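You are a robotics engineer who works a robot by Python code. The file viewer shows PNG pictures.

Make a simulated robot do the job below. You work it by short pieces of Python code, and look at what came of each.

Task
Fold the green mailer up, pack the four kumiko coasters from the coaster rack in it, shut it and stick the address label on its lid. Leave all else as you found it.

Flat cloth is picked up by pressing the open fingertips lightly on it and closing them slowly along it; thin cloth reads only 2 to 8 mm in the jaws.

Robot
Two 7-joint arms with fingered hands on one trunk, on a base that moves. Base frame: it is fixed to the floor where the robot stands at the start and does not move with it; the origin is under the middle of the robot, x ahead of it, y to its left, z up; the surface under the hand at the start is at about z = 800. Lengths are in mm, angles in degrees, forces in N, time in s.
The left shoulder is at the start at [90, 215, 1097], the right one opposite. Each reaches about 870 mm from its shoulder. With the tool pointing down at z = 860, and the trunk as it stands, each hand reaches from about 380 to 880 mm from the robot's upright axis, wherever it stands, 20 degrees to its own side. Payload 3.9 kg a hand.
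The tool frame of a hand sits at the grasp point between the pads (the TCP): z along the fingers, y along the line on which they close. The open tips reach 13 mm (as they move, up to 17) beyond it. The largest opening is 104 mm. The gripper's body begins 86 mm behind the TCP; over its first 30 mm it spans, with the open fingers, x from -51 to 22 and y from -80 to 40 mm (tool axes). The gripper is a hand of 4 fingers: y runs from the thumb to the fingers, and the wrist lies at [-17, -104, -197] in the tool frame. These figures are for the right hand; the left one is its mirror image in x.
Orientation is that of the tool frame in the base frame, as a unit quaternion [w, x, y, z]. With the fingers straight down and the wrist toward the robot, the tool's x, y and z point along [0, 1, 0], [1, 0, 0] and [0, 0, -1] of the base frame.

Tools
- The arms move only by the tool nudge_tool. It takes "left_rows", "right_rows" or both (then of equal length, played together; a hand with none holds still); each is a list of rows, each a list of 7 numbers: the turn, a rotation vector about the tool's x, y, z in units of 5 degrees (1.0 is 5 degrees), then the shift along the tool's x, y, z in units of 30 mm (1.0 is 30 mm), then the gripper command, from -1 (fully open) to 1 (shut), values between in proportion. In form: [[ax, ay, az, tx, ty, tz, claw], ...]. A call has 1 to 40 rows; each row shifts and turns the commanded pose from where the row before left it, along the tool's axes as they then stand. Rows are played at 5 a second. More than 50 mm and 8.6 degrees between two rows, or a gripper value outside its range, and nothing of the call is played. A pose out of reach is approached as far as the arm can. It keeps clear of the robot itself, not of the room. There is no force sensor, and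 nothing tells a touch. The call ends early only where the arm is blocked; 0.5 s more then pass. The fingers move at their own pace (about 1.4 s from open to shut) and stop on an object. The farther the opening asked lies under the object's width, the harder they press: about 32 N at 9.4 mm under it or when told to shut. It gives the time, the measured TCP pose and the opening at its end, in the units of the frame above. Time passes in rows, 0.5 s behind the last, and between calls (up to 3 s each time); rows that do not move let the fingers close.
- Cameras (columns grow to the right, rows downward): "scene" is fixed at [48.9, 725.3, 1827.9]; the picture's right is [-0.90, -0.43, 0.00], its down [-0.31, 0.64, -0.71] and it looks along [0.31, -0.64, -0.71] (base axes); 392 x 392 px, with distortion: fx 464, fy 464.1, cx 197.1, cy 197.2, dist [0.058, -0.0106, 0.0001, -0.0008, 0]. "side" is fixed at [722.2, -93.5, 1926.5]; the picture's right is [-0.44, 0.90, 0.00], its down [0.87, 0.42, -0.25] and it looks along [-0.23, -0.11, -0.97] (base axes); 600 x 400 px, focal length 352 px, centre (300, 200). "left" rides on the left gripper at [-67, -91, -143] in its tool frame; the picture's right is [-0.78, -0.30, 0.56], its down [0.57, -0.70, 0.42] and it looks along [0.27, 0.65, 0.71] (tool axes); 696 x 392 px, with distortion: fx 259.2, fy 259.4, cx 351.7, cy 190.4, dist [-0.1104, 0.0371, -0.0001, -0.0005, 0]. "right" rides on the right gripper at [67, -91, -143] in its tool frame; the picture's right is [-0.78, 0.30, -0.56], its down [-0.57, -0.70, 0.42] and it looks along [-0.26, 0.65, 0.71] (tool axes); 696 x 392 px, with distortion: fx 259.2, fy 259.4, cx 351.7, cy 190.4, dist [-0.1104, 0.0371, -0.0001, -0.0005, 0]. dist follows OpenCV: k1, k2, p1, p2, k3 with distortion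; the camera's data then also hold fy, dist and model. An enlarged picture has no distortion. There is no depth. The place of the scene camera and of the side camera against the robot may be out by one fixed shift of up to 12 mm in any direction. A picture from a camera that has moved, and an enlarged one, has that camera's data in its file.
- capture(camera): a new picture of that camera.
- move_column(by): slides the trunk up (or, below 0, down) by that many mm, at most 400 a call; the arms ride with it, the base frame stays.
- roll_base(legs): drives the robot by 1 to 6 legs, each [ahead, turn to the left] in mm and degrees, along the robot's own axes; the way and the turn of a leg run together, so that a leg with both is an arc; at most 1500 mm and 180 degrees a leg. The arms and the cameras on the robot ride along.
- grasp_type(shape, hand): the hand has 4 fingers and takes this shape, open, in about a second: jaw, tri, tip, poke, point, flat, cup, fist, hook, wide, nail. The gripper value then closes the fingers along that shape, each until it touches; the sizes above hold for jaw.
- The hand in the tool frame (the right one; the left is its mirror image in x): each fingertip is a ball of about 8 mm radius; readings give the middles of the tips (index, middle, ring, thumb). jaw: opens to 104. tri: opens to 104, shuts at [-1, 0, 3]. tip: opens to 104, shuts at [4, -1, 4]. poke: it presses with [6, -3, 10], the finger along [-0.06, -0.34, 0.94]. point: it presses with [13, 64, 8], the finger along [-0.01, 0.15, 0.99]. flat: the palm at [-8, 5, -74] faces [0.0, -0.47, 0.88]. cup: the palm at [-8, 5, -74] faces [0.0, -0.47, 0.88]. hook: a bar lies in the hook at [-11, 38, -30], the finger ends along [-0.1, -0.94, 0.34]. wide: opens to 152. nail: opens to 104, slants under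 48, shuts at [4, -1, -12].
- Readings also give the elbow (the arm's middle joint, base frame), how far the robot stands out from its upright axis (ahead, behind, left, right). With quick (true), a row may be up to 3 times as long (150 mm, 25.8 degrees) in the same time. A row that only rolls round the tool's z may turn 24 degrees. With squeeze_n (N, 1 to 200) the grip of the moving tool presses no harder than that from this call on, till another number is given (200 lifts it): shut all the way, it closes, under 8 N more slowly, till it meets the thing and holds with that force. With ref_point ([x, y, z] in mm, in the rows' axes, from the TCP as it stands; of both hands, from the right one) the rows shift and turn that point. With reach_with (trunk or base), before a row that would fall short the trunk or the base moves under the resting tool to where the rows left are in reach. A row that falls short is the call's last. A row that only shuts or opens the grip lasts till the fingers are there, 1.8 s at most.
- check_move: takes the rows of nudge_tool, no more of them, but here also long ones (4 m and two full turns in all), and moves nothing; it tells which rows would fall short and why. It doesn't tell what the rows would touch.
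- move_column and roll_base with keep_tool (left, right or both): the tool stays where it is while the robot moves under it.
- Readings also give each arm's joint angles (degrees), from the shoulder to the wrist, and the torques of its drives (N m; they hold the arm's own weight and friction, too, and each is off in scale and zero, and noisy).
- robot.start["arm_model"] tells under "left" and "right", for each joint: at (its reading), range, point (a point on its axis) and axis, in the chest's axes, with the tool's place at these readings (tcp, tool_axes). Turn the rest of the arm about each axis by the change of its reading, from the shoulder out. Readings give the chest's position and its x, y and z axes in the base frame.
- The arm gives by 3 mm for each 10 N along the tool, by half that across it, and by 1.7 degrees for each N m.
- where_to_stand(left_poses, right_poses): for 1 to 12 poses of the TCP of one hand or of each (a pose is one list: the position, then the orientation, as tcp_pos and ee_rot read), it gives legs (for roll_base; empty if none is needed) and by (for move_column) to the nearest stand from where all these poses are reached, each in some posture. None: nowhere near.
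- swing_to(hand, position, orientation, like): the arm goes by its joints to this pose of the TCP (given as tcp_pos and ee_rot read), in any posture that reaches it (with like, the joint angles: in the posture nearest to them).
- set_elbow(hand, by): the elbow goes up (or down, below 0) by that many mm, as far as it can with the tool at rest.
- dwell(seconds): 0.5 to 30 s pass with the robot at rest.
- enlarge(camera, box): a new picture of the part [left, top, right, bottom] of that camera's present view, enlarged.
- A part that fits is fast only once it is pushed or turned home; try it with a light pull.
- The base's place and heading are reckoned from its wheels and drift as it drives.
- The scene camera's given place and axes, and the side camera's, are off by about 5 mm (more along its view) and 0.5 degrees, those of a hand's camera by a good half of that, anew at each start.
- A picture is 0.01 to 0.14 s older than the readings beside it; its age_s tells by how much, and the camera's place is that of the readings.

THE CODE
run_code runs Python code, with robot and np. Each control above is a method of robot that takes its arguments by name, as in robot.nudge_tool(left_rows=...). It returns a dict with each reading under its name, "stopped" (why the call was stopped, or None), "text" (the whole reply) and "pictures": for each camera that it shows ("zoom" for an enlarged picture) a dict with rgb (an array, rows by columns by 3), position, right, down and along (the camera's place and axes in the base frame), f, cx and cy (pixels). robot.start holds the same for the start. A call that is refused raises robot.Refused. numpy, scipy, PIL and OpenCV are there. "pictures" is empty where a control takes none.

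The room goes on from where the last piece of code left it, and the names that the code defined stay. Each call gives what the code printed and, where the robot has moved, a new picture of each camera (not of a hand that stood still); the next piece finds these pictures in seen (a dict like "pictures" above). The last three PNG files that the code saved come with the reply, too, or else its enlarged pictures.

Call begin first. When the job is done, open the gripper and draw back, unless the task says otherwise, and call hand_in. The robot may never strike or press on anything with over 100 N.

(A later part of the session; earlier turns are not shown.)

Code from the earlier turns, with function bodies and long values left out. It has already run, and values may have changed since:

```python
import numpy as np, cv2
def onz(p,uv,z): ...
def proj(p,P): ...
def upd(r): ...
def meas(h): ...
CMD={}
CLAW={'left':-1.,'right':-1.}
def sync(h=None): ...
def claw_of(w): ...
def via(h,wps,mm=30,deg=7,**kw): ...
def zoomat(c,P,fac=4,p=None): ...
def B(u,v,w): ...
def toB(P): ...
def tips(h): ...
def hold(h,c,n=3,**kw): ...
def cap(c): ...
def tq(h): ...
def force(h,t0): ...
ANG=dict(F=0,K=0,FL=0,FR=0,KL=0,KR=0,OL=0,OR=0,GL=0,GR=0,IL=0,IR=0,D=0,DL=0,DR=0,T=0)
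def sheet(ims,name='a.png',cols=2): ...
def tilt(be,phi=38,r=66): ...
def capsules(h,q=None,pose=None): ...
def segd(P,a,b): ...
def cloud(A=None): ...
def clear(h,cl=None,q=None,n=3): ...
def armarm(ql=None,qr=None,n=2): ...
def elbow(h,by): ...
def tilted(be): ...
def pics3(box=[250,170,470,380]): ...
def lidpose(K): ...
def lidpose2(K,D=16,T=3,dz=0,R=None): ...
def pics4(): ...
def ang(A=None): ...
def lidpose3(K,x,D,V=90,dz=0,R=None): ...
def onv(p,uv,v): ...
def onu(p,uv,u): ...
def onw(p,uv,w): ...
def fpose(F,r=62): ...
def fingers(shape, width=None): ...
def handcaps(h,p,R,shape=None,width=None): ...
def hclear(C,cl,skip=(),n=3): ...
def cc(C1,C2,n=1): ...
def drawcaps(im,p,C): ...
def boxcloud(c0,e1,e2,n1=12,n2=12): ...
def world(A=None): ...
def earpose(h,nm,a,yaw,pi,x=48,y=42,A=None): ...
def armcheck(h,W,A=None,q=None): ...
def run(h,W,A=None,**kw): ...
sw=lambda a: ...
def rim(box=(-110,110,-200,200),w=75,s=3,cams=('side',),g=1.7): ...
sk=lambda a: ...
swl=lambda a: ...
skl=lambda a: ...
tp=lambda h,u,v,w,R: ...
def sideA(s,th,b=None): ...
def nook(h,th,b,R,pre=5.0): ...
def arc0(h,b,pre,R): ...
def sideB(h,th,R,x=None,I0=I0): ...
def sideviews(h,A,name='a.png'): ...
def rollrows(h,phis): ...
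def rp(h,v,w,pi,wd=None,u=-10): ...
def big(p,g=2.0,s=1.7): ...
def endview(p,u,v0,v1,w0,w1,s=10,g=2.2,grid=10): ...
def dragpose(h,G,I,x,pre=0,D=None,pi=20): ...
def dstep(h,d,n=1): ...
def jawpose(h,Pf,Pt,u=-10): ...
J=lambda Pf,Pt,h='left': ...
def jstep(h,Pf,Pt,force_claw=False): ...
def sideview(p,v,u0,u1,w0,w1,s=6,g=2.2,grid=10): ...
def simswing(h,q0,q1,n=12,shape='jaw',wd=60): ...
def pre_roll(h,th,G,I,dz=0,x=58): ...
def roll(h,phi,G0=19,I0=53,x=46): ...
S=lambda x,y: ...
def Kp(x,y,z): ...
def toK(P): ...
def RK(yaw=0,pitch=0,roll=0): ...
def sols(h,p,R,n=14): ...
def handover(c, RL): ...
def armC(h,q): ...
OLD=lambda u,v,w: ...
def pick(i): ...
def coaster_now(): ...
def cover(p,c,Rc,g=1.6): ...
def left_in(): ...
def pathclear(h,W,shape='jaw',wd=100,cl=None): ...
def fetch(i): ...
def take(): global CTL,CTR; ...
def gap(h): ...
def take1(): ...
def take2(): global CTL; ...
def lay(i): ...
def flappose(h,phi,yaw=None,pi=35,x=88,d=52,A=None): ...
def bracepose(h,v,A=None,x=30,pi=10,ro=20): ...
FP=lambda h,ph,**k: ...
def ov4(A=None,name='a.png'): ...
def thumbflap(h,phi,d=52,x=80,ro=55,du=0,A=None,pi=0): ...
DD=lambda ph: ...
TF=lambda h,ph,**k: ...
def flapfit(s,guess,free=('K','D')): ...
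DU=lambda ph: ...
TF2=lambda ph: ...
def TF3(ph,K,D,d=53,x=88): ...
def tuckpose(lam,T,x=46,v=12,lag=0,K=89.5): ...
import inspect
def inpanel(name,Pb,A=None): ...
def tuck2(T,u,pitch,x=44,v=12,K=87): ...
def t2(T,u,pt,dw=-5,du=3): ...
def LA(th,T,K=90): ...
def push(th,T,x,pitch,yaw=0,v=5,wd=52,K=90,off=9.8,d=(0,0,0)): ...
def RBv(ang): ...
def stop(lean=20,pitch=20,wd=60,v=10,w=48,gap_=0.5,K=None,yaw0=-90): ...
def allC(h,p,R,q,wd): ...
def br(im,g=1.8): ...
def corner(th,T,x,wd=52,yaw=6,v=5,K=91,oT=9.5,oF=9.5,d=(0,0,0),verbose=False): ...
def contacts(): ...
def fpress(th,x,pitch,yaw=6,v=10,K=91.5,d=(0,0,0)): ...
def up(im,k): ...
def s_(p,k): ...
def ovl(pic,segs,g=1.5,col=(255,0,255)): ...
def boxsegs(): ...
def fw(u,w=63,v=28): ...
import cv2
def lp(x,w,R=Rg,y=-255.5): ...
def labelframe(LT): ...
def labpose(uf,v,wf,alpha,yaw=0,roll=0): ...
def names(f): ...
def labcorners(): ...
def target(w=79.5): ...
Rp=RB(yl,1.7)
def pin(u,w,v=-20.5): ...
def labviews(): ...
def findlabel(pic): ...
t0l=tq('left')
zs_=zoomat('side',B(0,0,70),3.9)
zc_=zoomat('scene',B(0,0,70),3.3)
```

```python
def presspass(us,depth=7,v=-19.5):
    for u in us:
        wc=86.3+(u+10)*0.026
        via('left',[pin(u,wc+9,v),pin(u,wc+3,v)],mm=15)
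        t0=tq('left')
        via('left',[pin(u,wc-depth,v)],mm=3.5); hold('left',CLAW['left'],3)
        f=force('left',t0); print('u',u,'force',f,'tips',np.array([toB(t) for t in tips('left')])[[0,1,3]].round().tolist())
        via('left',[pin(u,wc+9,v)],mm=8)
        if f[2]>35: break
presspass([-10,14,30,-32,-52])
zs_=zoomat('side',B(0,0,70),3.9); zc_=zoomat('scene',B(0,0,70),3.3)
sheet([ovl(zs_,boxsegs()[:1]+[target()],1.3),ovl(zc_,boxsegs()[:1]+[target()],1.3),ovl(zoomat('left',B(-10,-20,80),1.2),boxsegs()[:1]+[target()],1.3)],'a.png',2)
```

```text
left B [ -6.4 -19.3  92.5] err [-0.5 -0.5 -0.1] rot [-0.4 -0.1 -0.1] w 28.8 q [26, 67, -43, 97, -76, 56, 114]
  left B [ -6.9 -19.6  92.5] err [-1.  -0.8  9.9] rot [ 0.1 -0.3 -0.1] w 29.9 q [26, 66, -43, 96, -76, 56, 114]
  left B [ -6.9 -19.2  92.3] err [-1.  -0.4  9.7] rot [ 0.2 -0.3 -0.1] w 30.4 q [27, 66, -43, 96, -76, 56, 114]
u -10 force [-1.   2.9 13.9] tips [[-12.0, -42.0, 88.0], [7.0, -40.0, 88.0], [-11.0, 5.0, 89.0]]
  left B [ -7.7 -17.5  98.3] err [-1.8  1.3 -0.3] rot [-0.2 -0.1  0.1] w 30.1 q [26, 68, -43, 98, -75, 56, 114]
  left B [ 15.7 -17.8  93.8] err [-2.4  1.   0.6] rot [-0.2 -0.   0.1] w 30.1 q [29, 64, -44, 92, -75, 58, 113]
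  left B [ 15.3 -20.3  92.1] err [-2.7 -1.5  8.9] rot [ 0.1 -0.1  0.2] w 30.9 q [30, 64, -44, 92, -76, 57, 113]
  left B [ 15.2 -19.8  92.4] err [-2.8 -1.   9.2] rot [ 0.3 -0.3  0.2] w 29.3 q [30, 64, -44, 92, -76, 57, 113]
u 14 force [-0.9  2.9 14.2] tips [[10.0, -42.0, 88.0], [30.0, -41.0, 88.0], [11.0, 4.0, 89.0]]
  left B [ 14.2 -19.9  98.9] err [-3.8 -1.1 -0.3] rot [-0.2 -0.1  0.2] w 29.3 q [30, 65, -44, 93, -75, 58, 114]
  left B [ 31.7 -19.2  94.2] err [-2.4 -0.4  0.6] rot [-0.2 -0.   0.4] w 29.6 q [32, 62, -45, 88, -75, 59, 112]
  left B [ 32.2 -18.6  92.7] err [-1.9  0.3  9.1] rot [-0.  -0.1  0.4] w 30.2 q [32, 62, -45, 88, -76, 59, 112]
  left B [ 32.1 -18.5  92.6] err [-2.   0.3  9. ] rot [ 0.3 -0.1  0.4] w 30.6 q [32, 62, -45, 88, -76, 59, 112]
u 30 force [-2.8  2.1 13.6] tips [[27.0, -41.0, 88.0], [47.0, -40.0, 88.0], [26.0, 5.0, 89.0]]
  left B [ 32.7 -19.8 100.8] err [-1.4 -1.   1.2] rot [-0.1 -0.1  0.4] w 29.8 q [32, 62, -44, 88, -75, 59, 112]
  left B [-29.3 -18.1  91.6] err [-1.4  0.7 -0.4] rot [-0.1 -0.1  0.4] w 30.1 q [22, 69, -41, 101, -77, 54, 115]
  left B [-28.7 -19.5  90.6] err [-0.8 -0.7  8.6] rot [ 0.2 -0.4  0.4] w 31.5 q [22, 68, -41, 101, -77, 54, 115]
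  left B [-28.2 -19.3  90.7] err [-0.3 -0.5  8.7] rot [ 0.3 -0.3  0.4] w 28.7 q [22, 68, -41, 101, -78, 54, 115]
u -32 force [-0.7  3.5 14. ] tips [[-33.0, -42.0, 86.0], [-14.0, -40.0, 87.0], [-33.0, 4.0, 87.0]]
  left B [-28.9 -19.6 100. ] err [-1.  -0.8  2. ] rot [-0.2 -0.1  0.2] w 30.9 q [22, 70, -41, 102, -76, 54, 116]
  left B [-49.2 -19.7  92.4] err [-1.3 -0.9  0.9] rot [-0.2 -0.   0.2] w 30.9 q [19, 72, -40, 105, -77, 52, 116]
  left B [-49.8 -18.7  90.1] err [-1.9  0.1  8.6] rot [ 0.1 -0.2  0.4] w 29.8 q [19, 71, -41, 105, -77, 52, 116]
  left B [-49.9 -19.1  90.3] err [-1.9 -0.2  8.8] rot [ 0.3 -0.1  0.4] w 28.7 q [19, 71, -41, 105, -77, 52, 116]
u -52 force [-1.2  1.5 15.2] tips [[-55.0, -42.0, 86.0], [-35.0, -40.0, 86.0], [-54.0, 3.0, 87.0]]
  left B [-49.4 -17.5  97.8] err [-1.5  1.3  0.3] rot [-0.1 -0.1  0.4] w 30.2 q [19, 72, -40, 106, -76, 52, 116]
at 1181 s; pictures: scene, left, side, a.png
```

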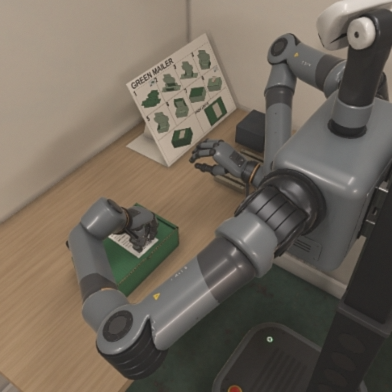

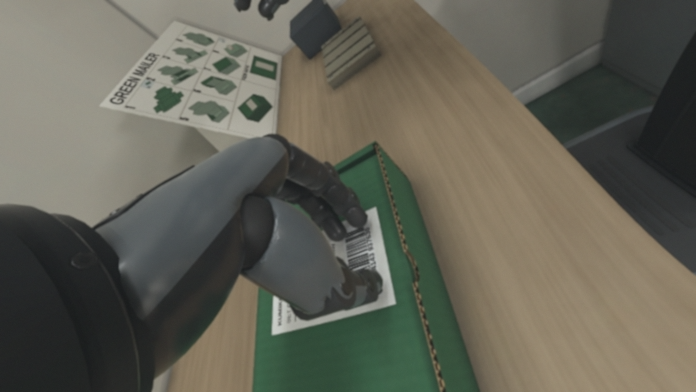

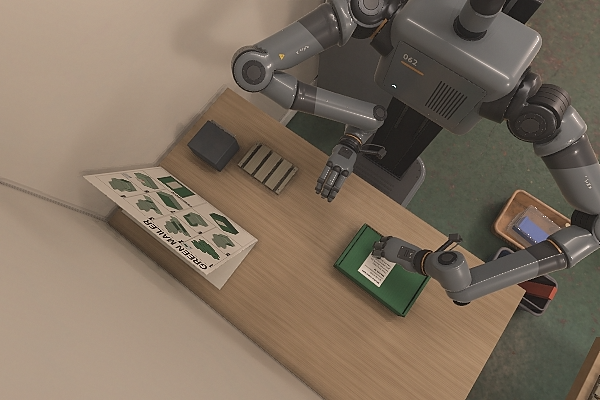

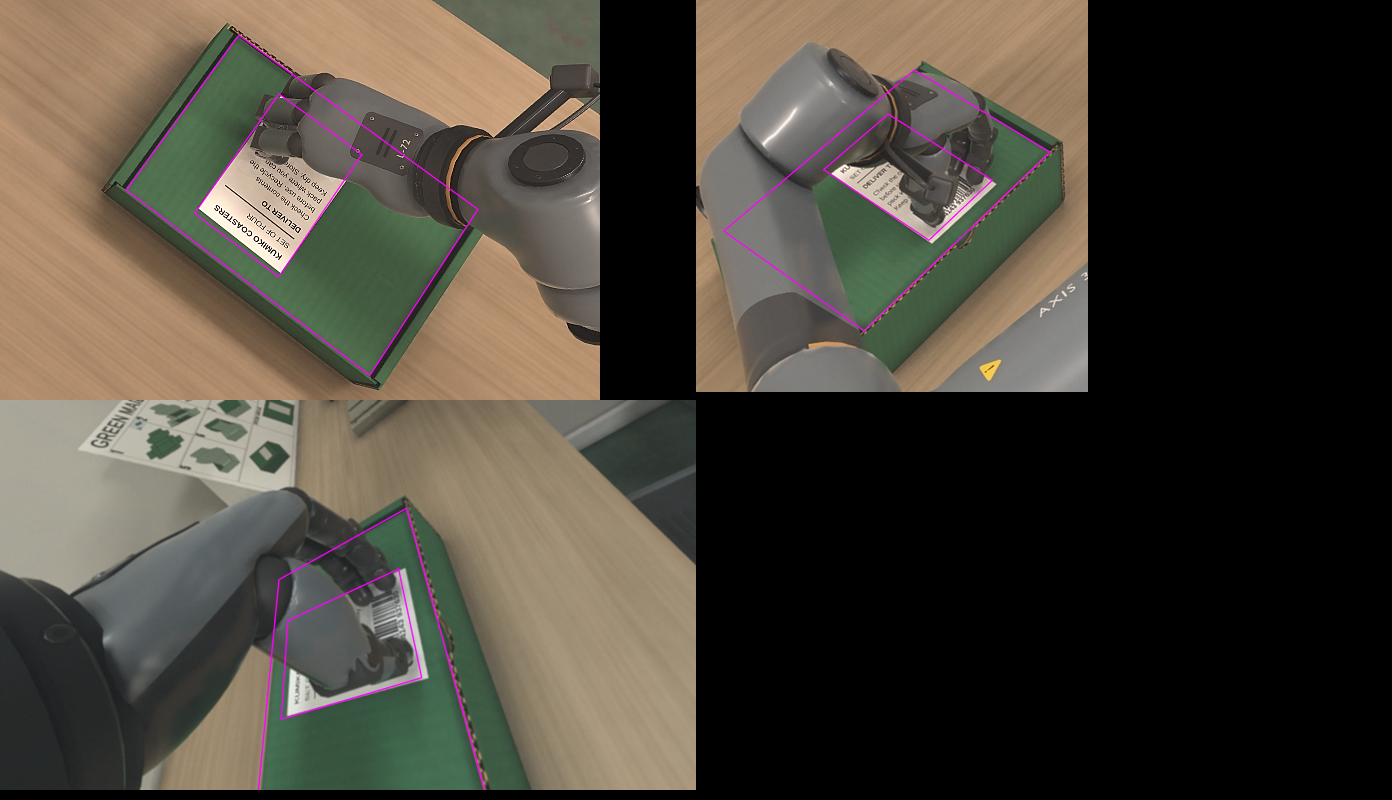

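```python
import io,contextlib
buf=io.StringIO()
with contextlib.redirect_stdout(buf):
    presspass([47],depth=7)
    hold('left',claw_of(3),2)
    presspass([36,14,-8,-30,-50],depth=6)
print('\n'.join(l for l in buf.getvalue().splitlines() if l.startswith('u ') or 'BAD' in l))
run('left',[pin(-45,130,-10),pin(-10,160,80),(B(20,200,170),Rp)],mm=25)
zs_=zoomat('side',B(0,0,70),3.9); zc_=zoomat('scene',B(0,0,70),3.3)
print(findlabel(zs_),findlabel(zc_))
sheet([ovl(zs_,boxsegs()[:1]+[target()],1.3),ovl(zc_,boxsegs()[:1]+[target()],1.3),br(zoomat('left',B(0,0,80),2.2)['rgb'],1.4)],'a.png',2)
```

```text
u 47 force [-1.4  1.8 11.9] tips [[44.0, -42.0, 87.0], [64.0, -41.0, 87.0], [45.0, 4.0, 87.0]]
u 36 force [-1.8  2.5 11.6] tips [[32.0, -30.0, 89.0], [51.0, -28.0, 89.0], [36.0, -10.0, 89.0]]
u 14 force [-1.   4.9 10.8] tips [[10.0, -27.0, 88.0], [28.0, -22.0, 88.0], [15.0, -8.0, 87.0]]
u -8 force [-2.3  3.5 12.2] tips [[-12.0, -30.0, 88.0], [7.0, -26.0, 87.0], [-7.0, -9.0, 88.0]]
u -30 force [ 0.5  1.6 11.9] tips [[-34.0, -30.0, 86.0], [-15.0, -26.0, 86.0], [-29.0, -9.0, 87.0]]
u -50 force [-1.3  2.5 10.6] tips [[-56.0, -29.0, 85.0], [-36.0, -25.0, 85.0], [-51.0, -8.0, 85.0]]
arm left margin 37 [(171, 'fore', 'GL'), (224, 'fore', 'GL')]
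  left B [ 17.5 200.1 169.7] err [-2.5  0.1 -0.3] rot [-0.3 -0.2  0.4] w 5.5 q [22, 80, -31, 75, -56, 78, 87]
[ -3.1 -19.8  75.8 113.   -0.9] [ -4.9 -19.9  76.  117.4  -2.1]
at 1209 s; pictures: scene, left, side, a.png
```

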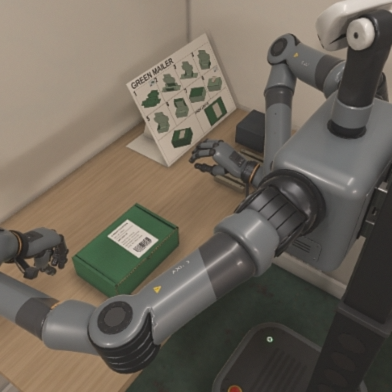

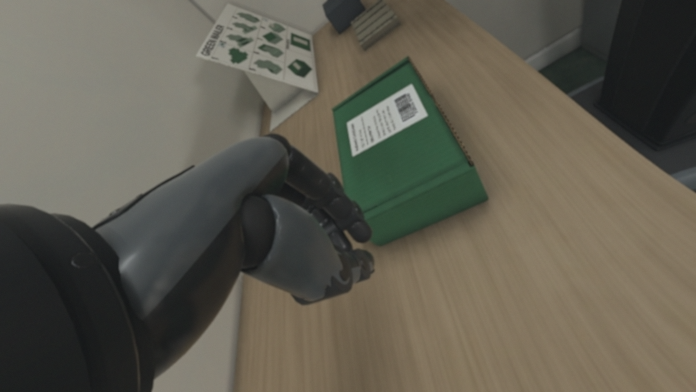

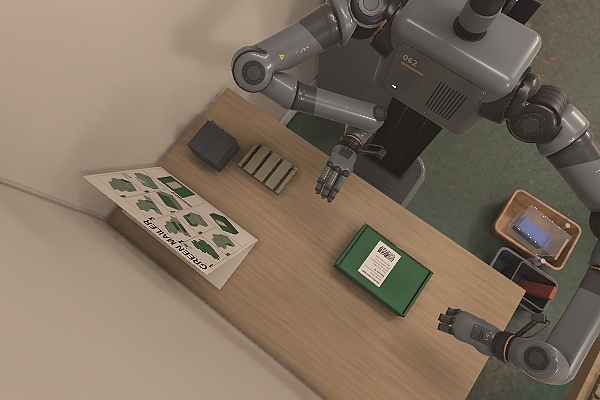

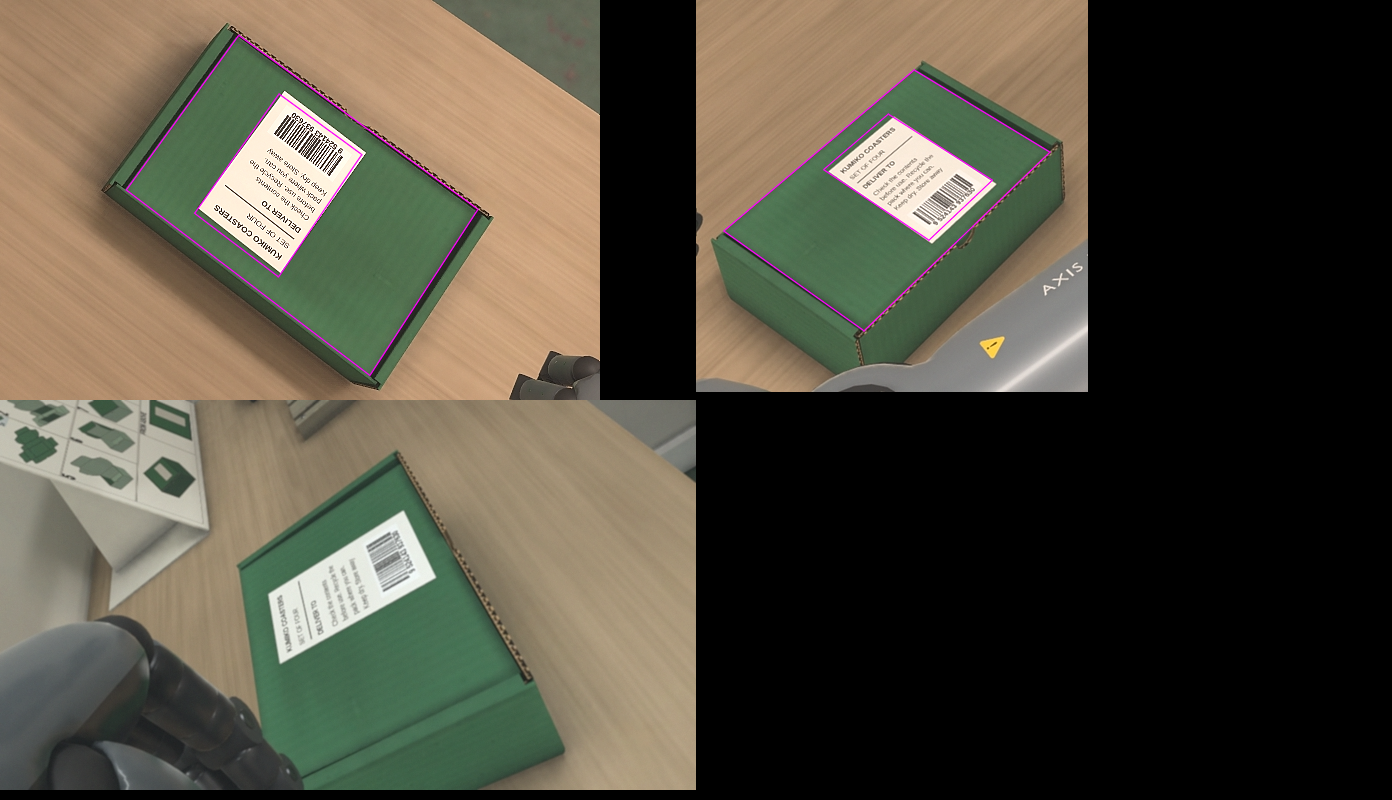

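```python
run('left',[(B(0,215,230),Rp)],mm=25)
hold('left',-1.0,3); hold('right',-1.0,3,squeeze_n=200)
r_=robot.dwell(seconds=20); upd(r_)
for h in ('left','right'):
    pm,Rm=meas(h); print(h,toB(pm).round(),hclear(handcaps(h,pm,Rm,'jaw',104),world(ANG),n=1))
s0=robot.start['pictures']['side']['rgb']; c0=robot.start['pictures']['scene']['rgb']
s1=cap('side')['rgb']; c1_=cap('scene')['rgb']
sheet([s0,s1,c0,c1_],'a.png',2)
zs_=zoomat('side',B(0,0,70),3.9); zc_=zoomat('scene',B(0,0,60),3.3)
print(findlabel(zs_))
sheet([br(zs_['rgb'],1.4),br(zc_['rgb'],1.4),br(zoomat('left',B(0,0,70),2.4)['rgb'],1.5),br(cap('right')['rgb'],1.4)],'b.png',2)
```

```text
arm left margin 36 [(343, 'fore', 'table')]
  left B [ -1.5 216.  231.2] err [-1.5  1.   1.2] rot [-0.1 -0.1  0.4] w 5.5 q [18, 88, -26, 79, -50, 81, 88]
  left B [ -0.5 216.1 230.5] err [-0.5  1.1  0.5] rot [-0.1 -0.   0.4] w 97.0 q [18, 88, -26, 79, -50, 81, 88]
  right B [ -45.9 -247.1  207.5] err [-0.5  0.7 -1.2] rot [-0.1  0.  -0.1] w 103.0 q [75, 47, -114, 144, 140, 115, -70]
left [ -1. 216. 230.] [(144, 'I2', 'GL')]
right [ -46. -247.  208.] [(141, 'T2', 'GR')]
[ -3.1 -19.8  75.8 113.   -0.9]
at 1239 s; pictures: scene, right, left, side, a.png, b.png
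```

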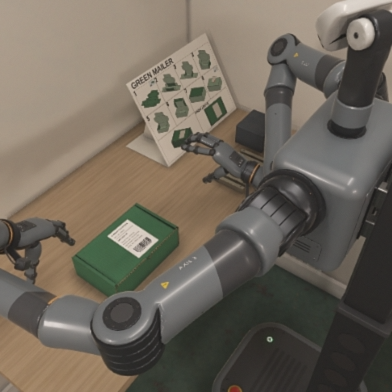

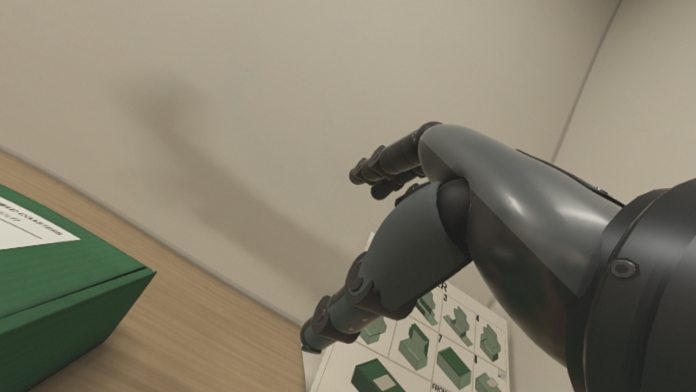

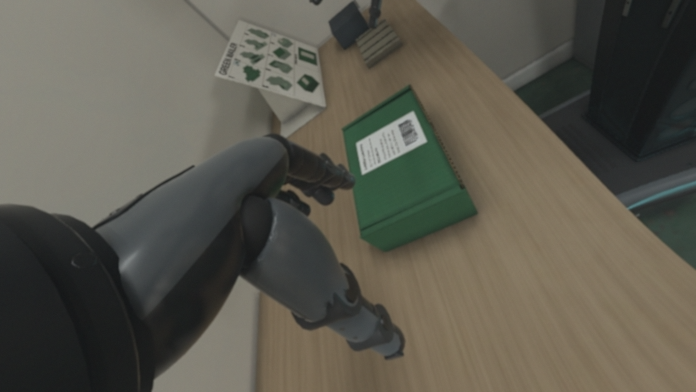

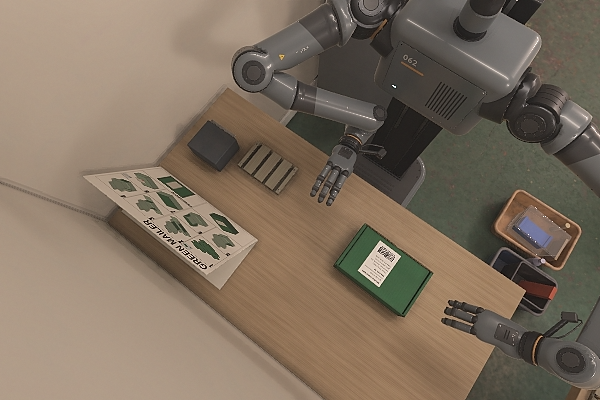

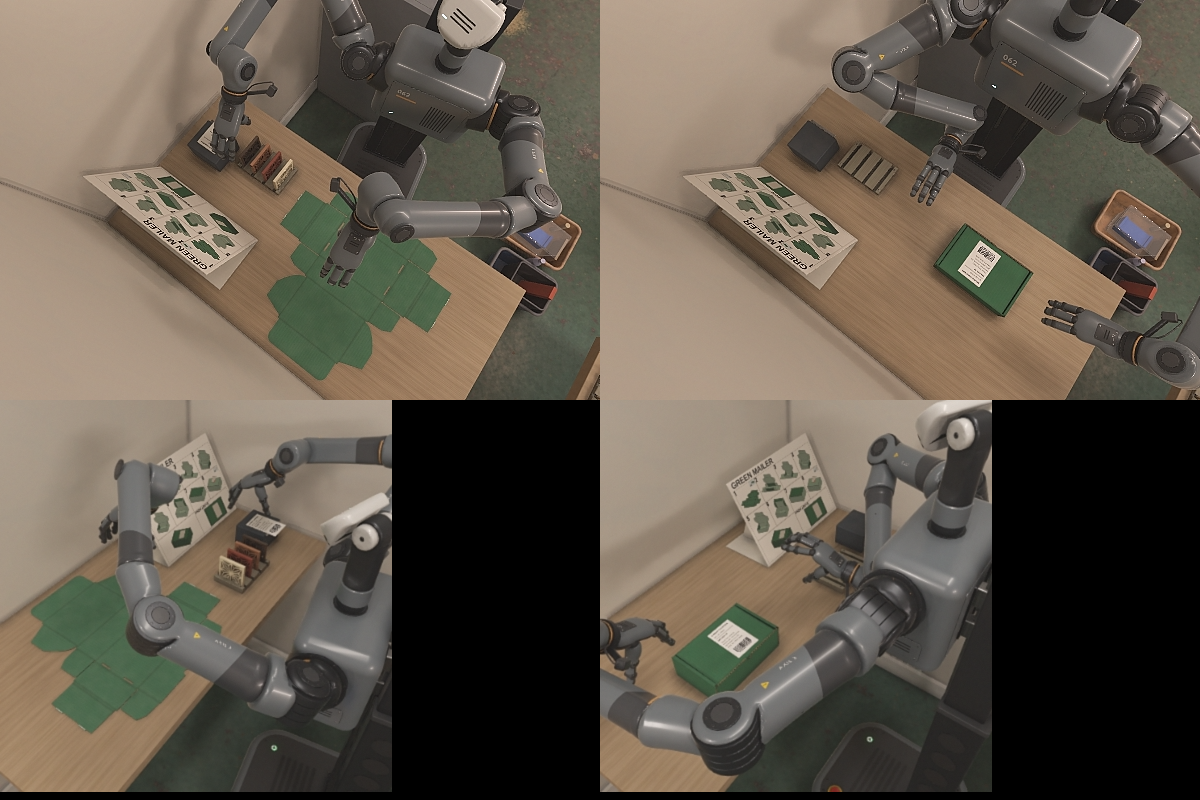

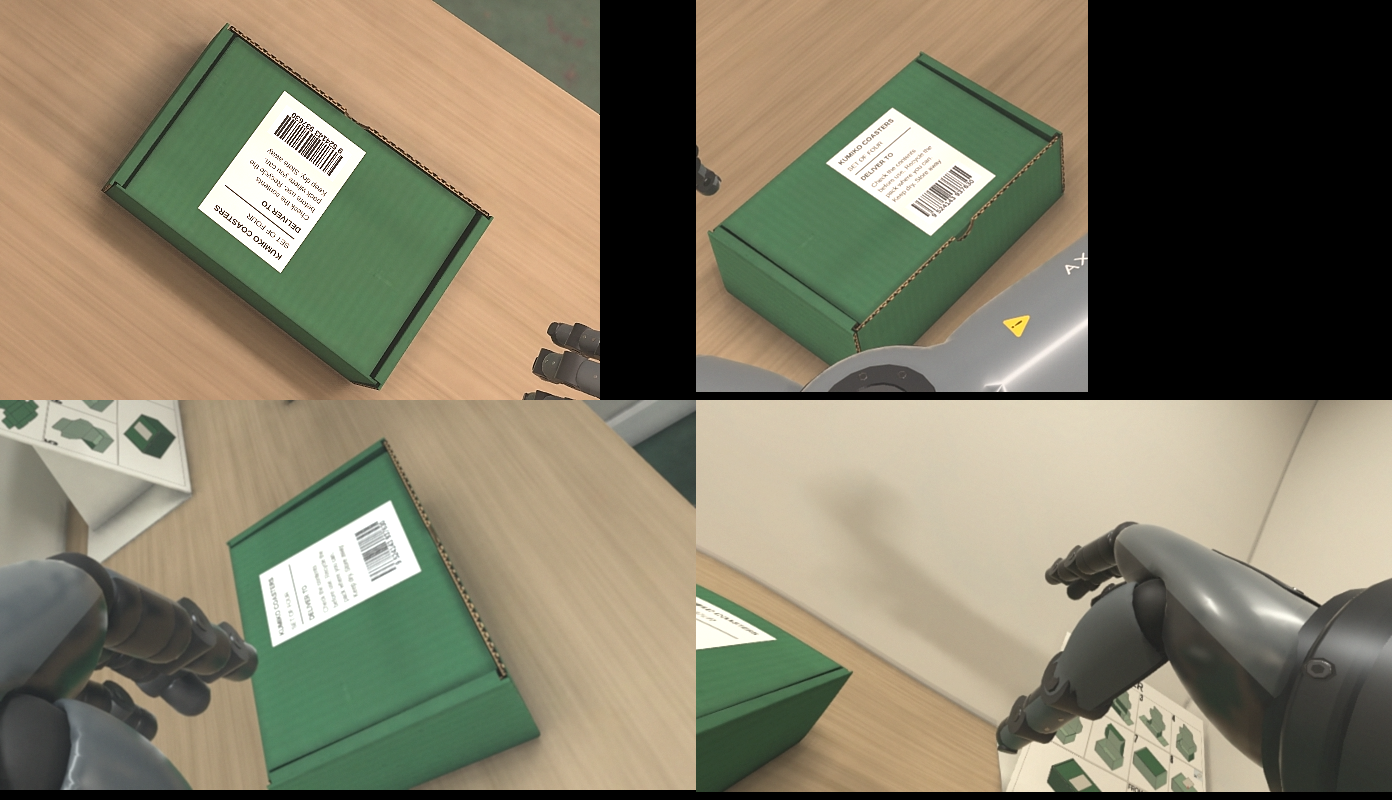

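Request:
hand_in()

```text
Handed in.
```

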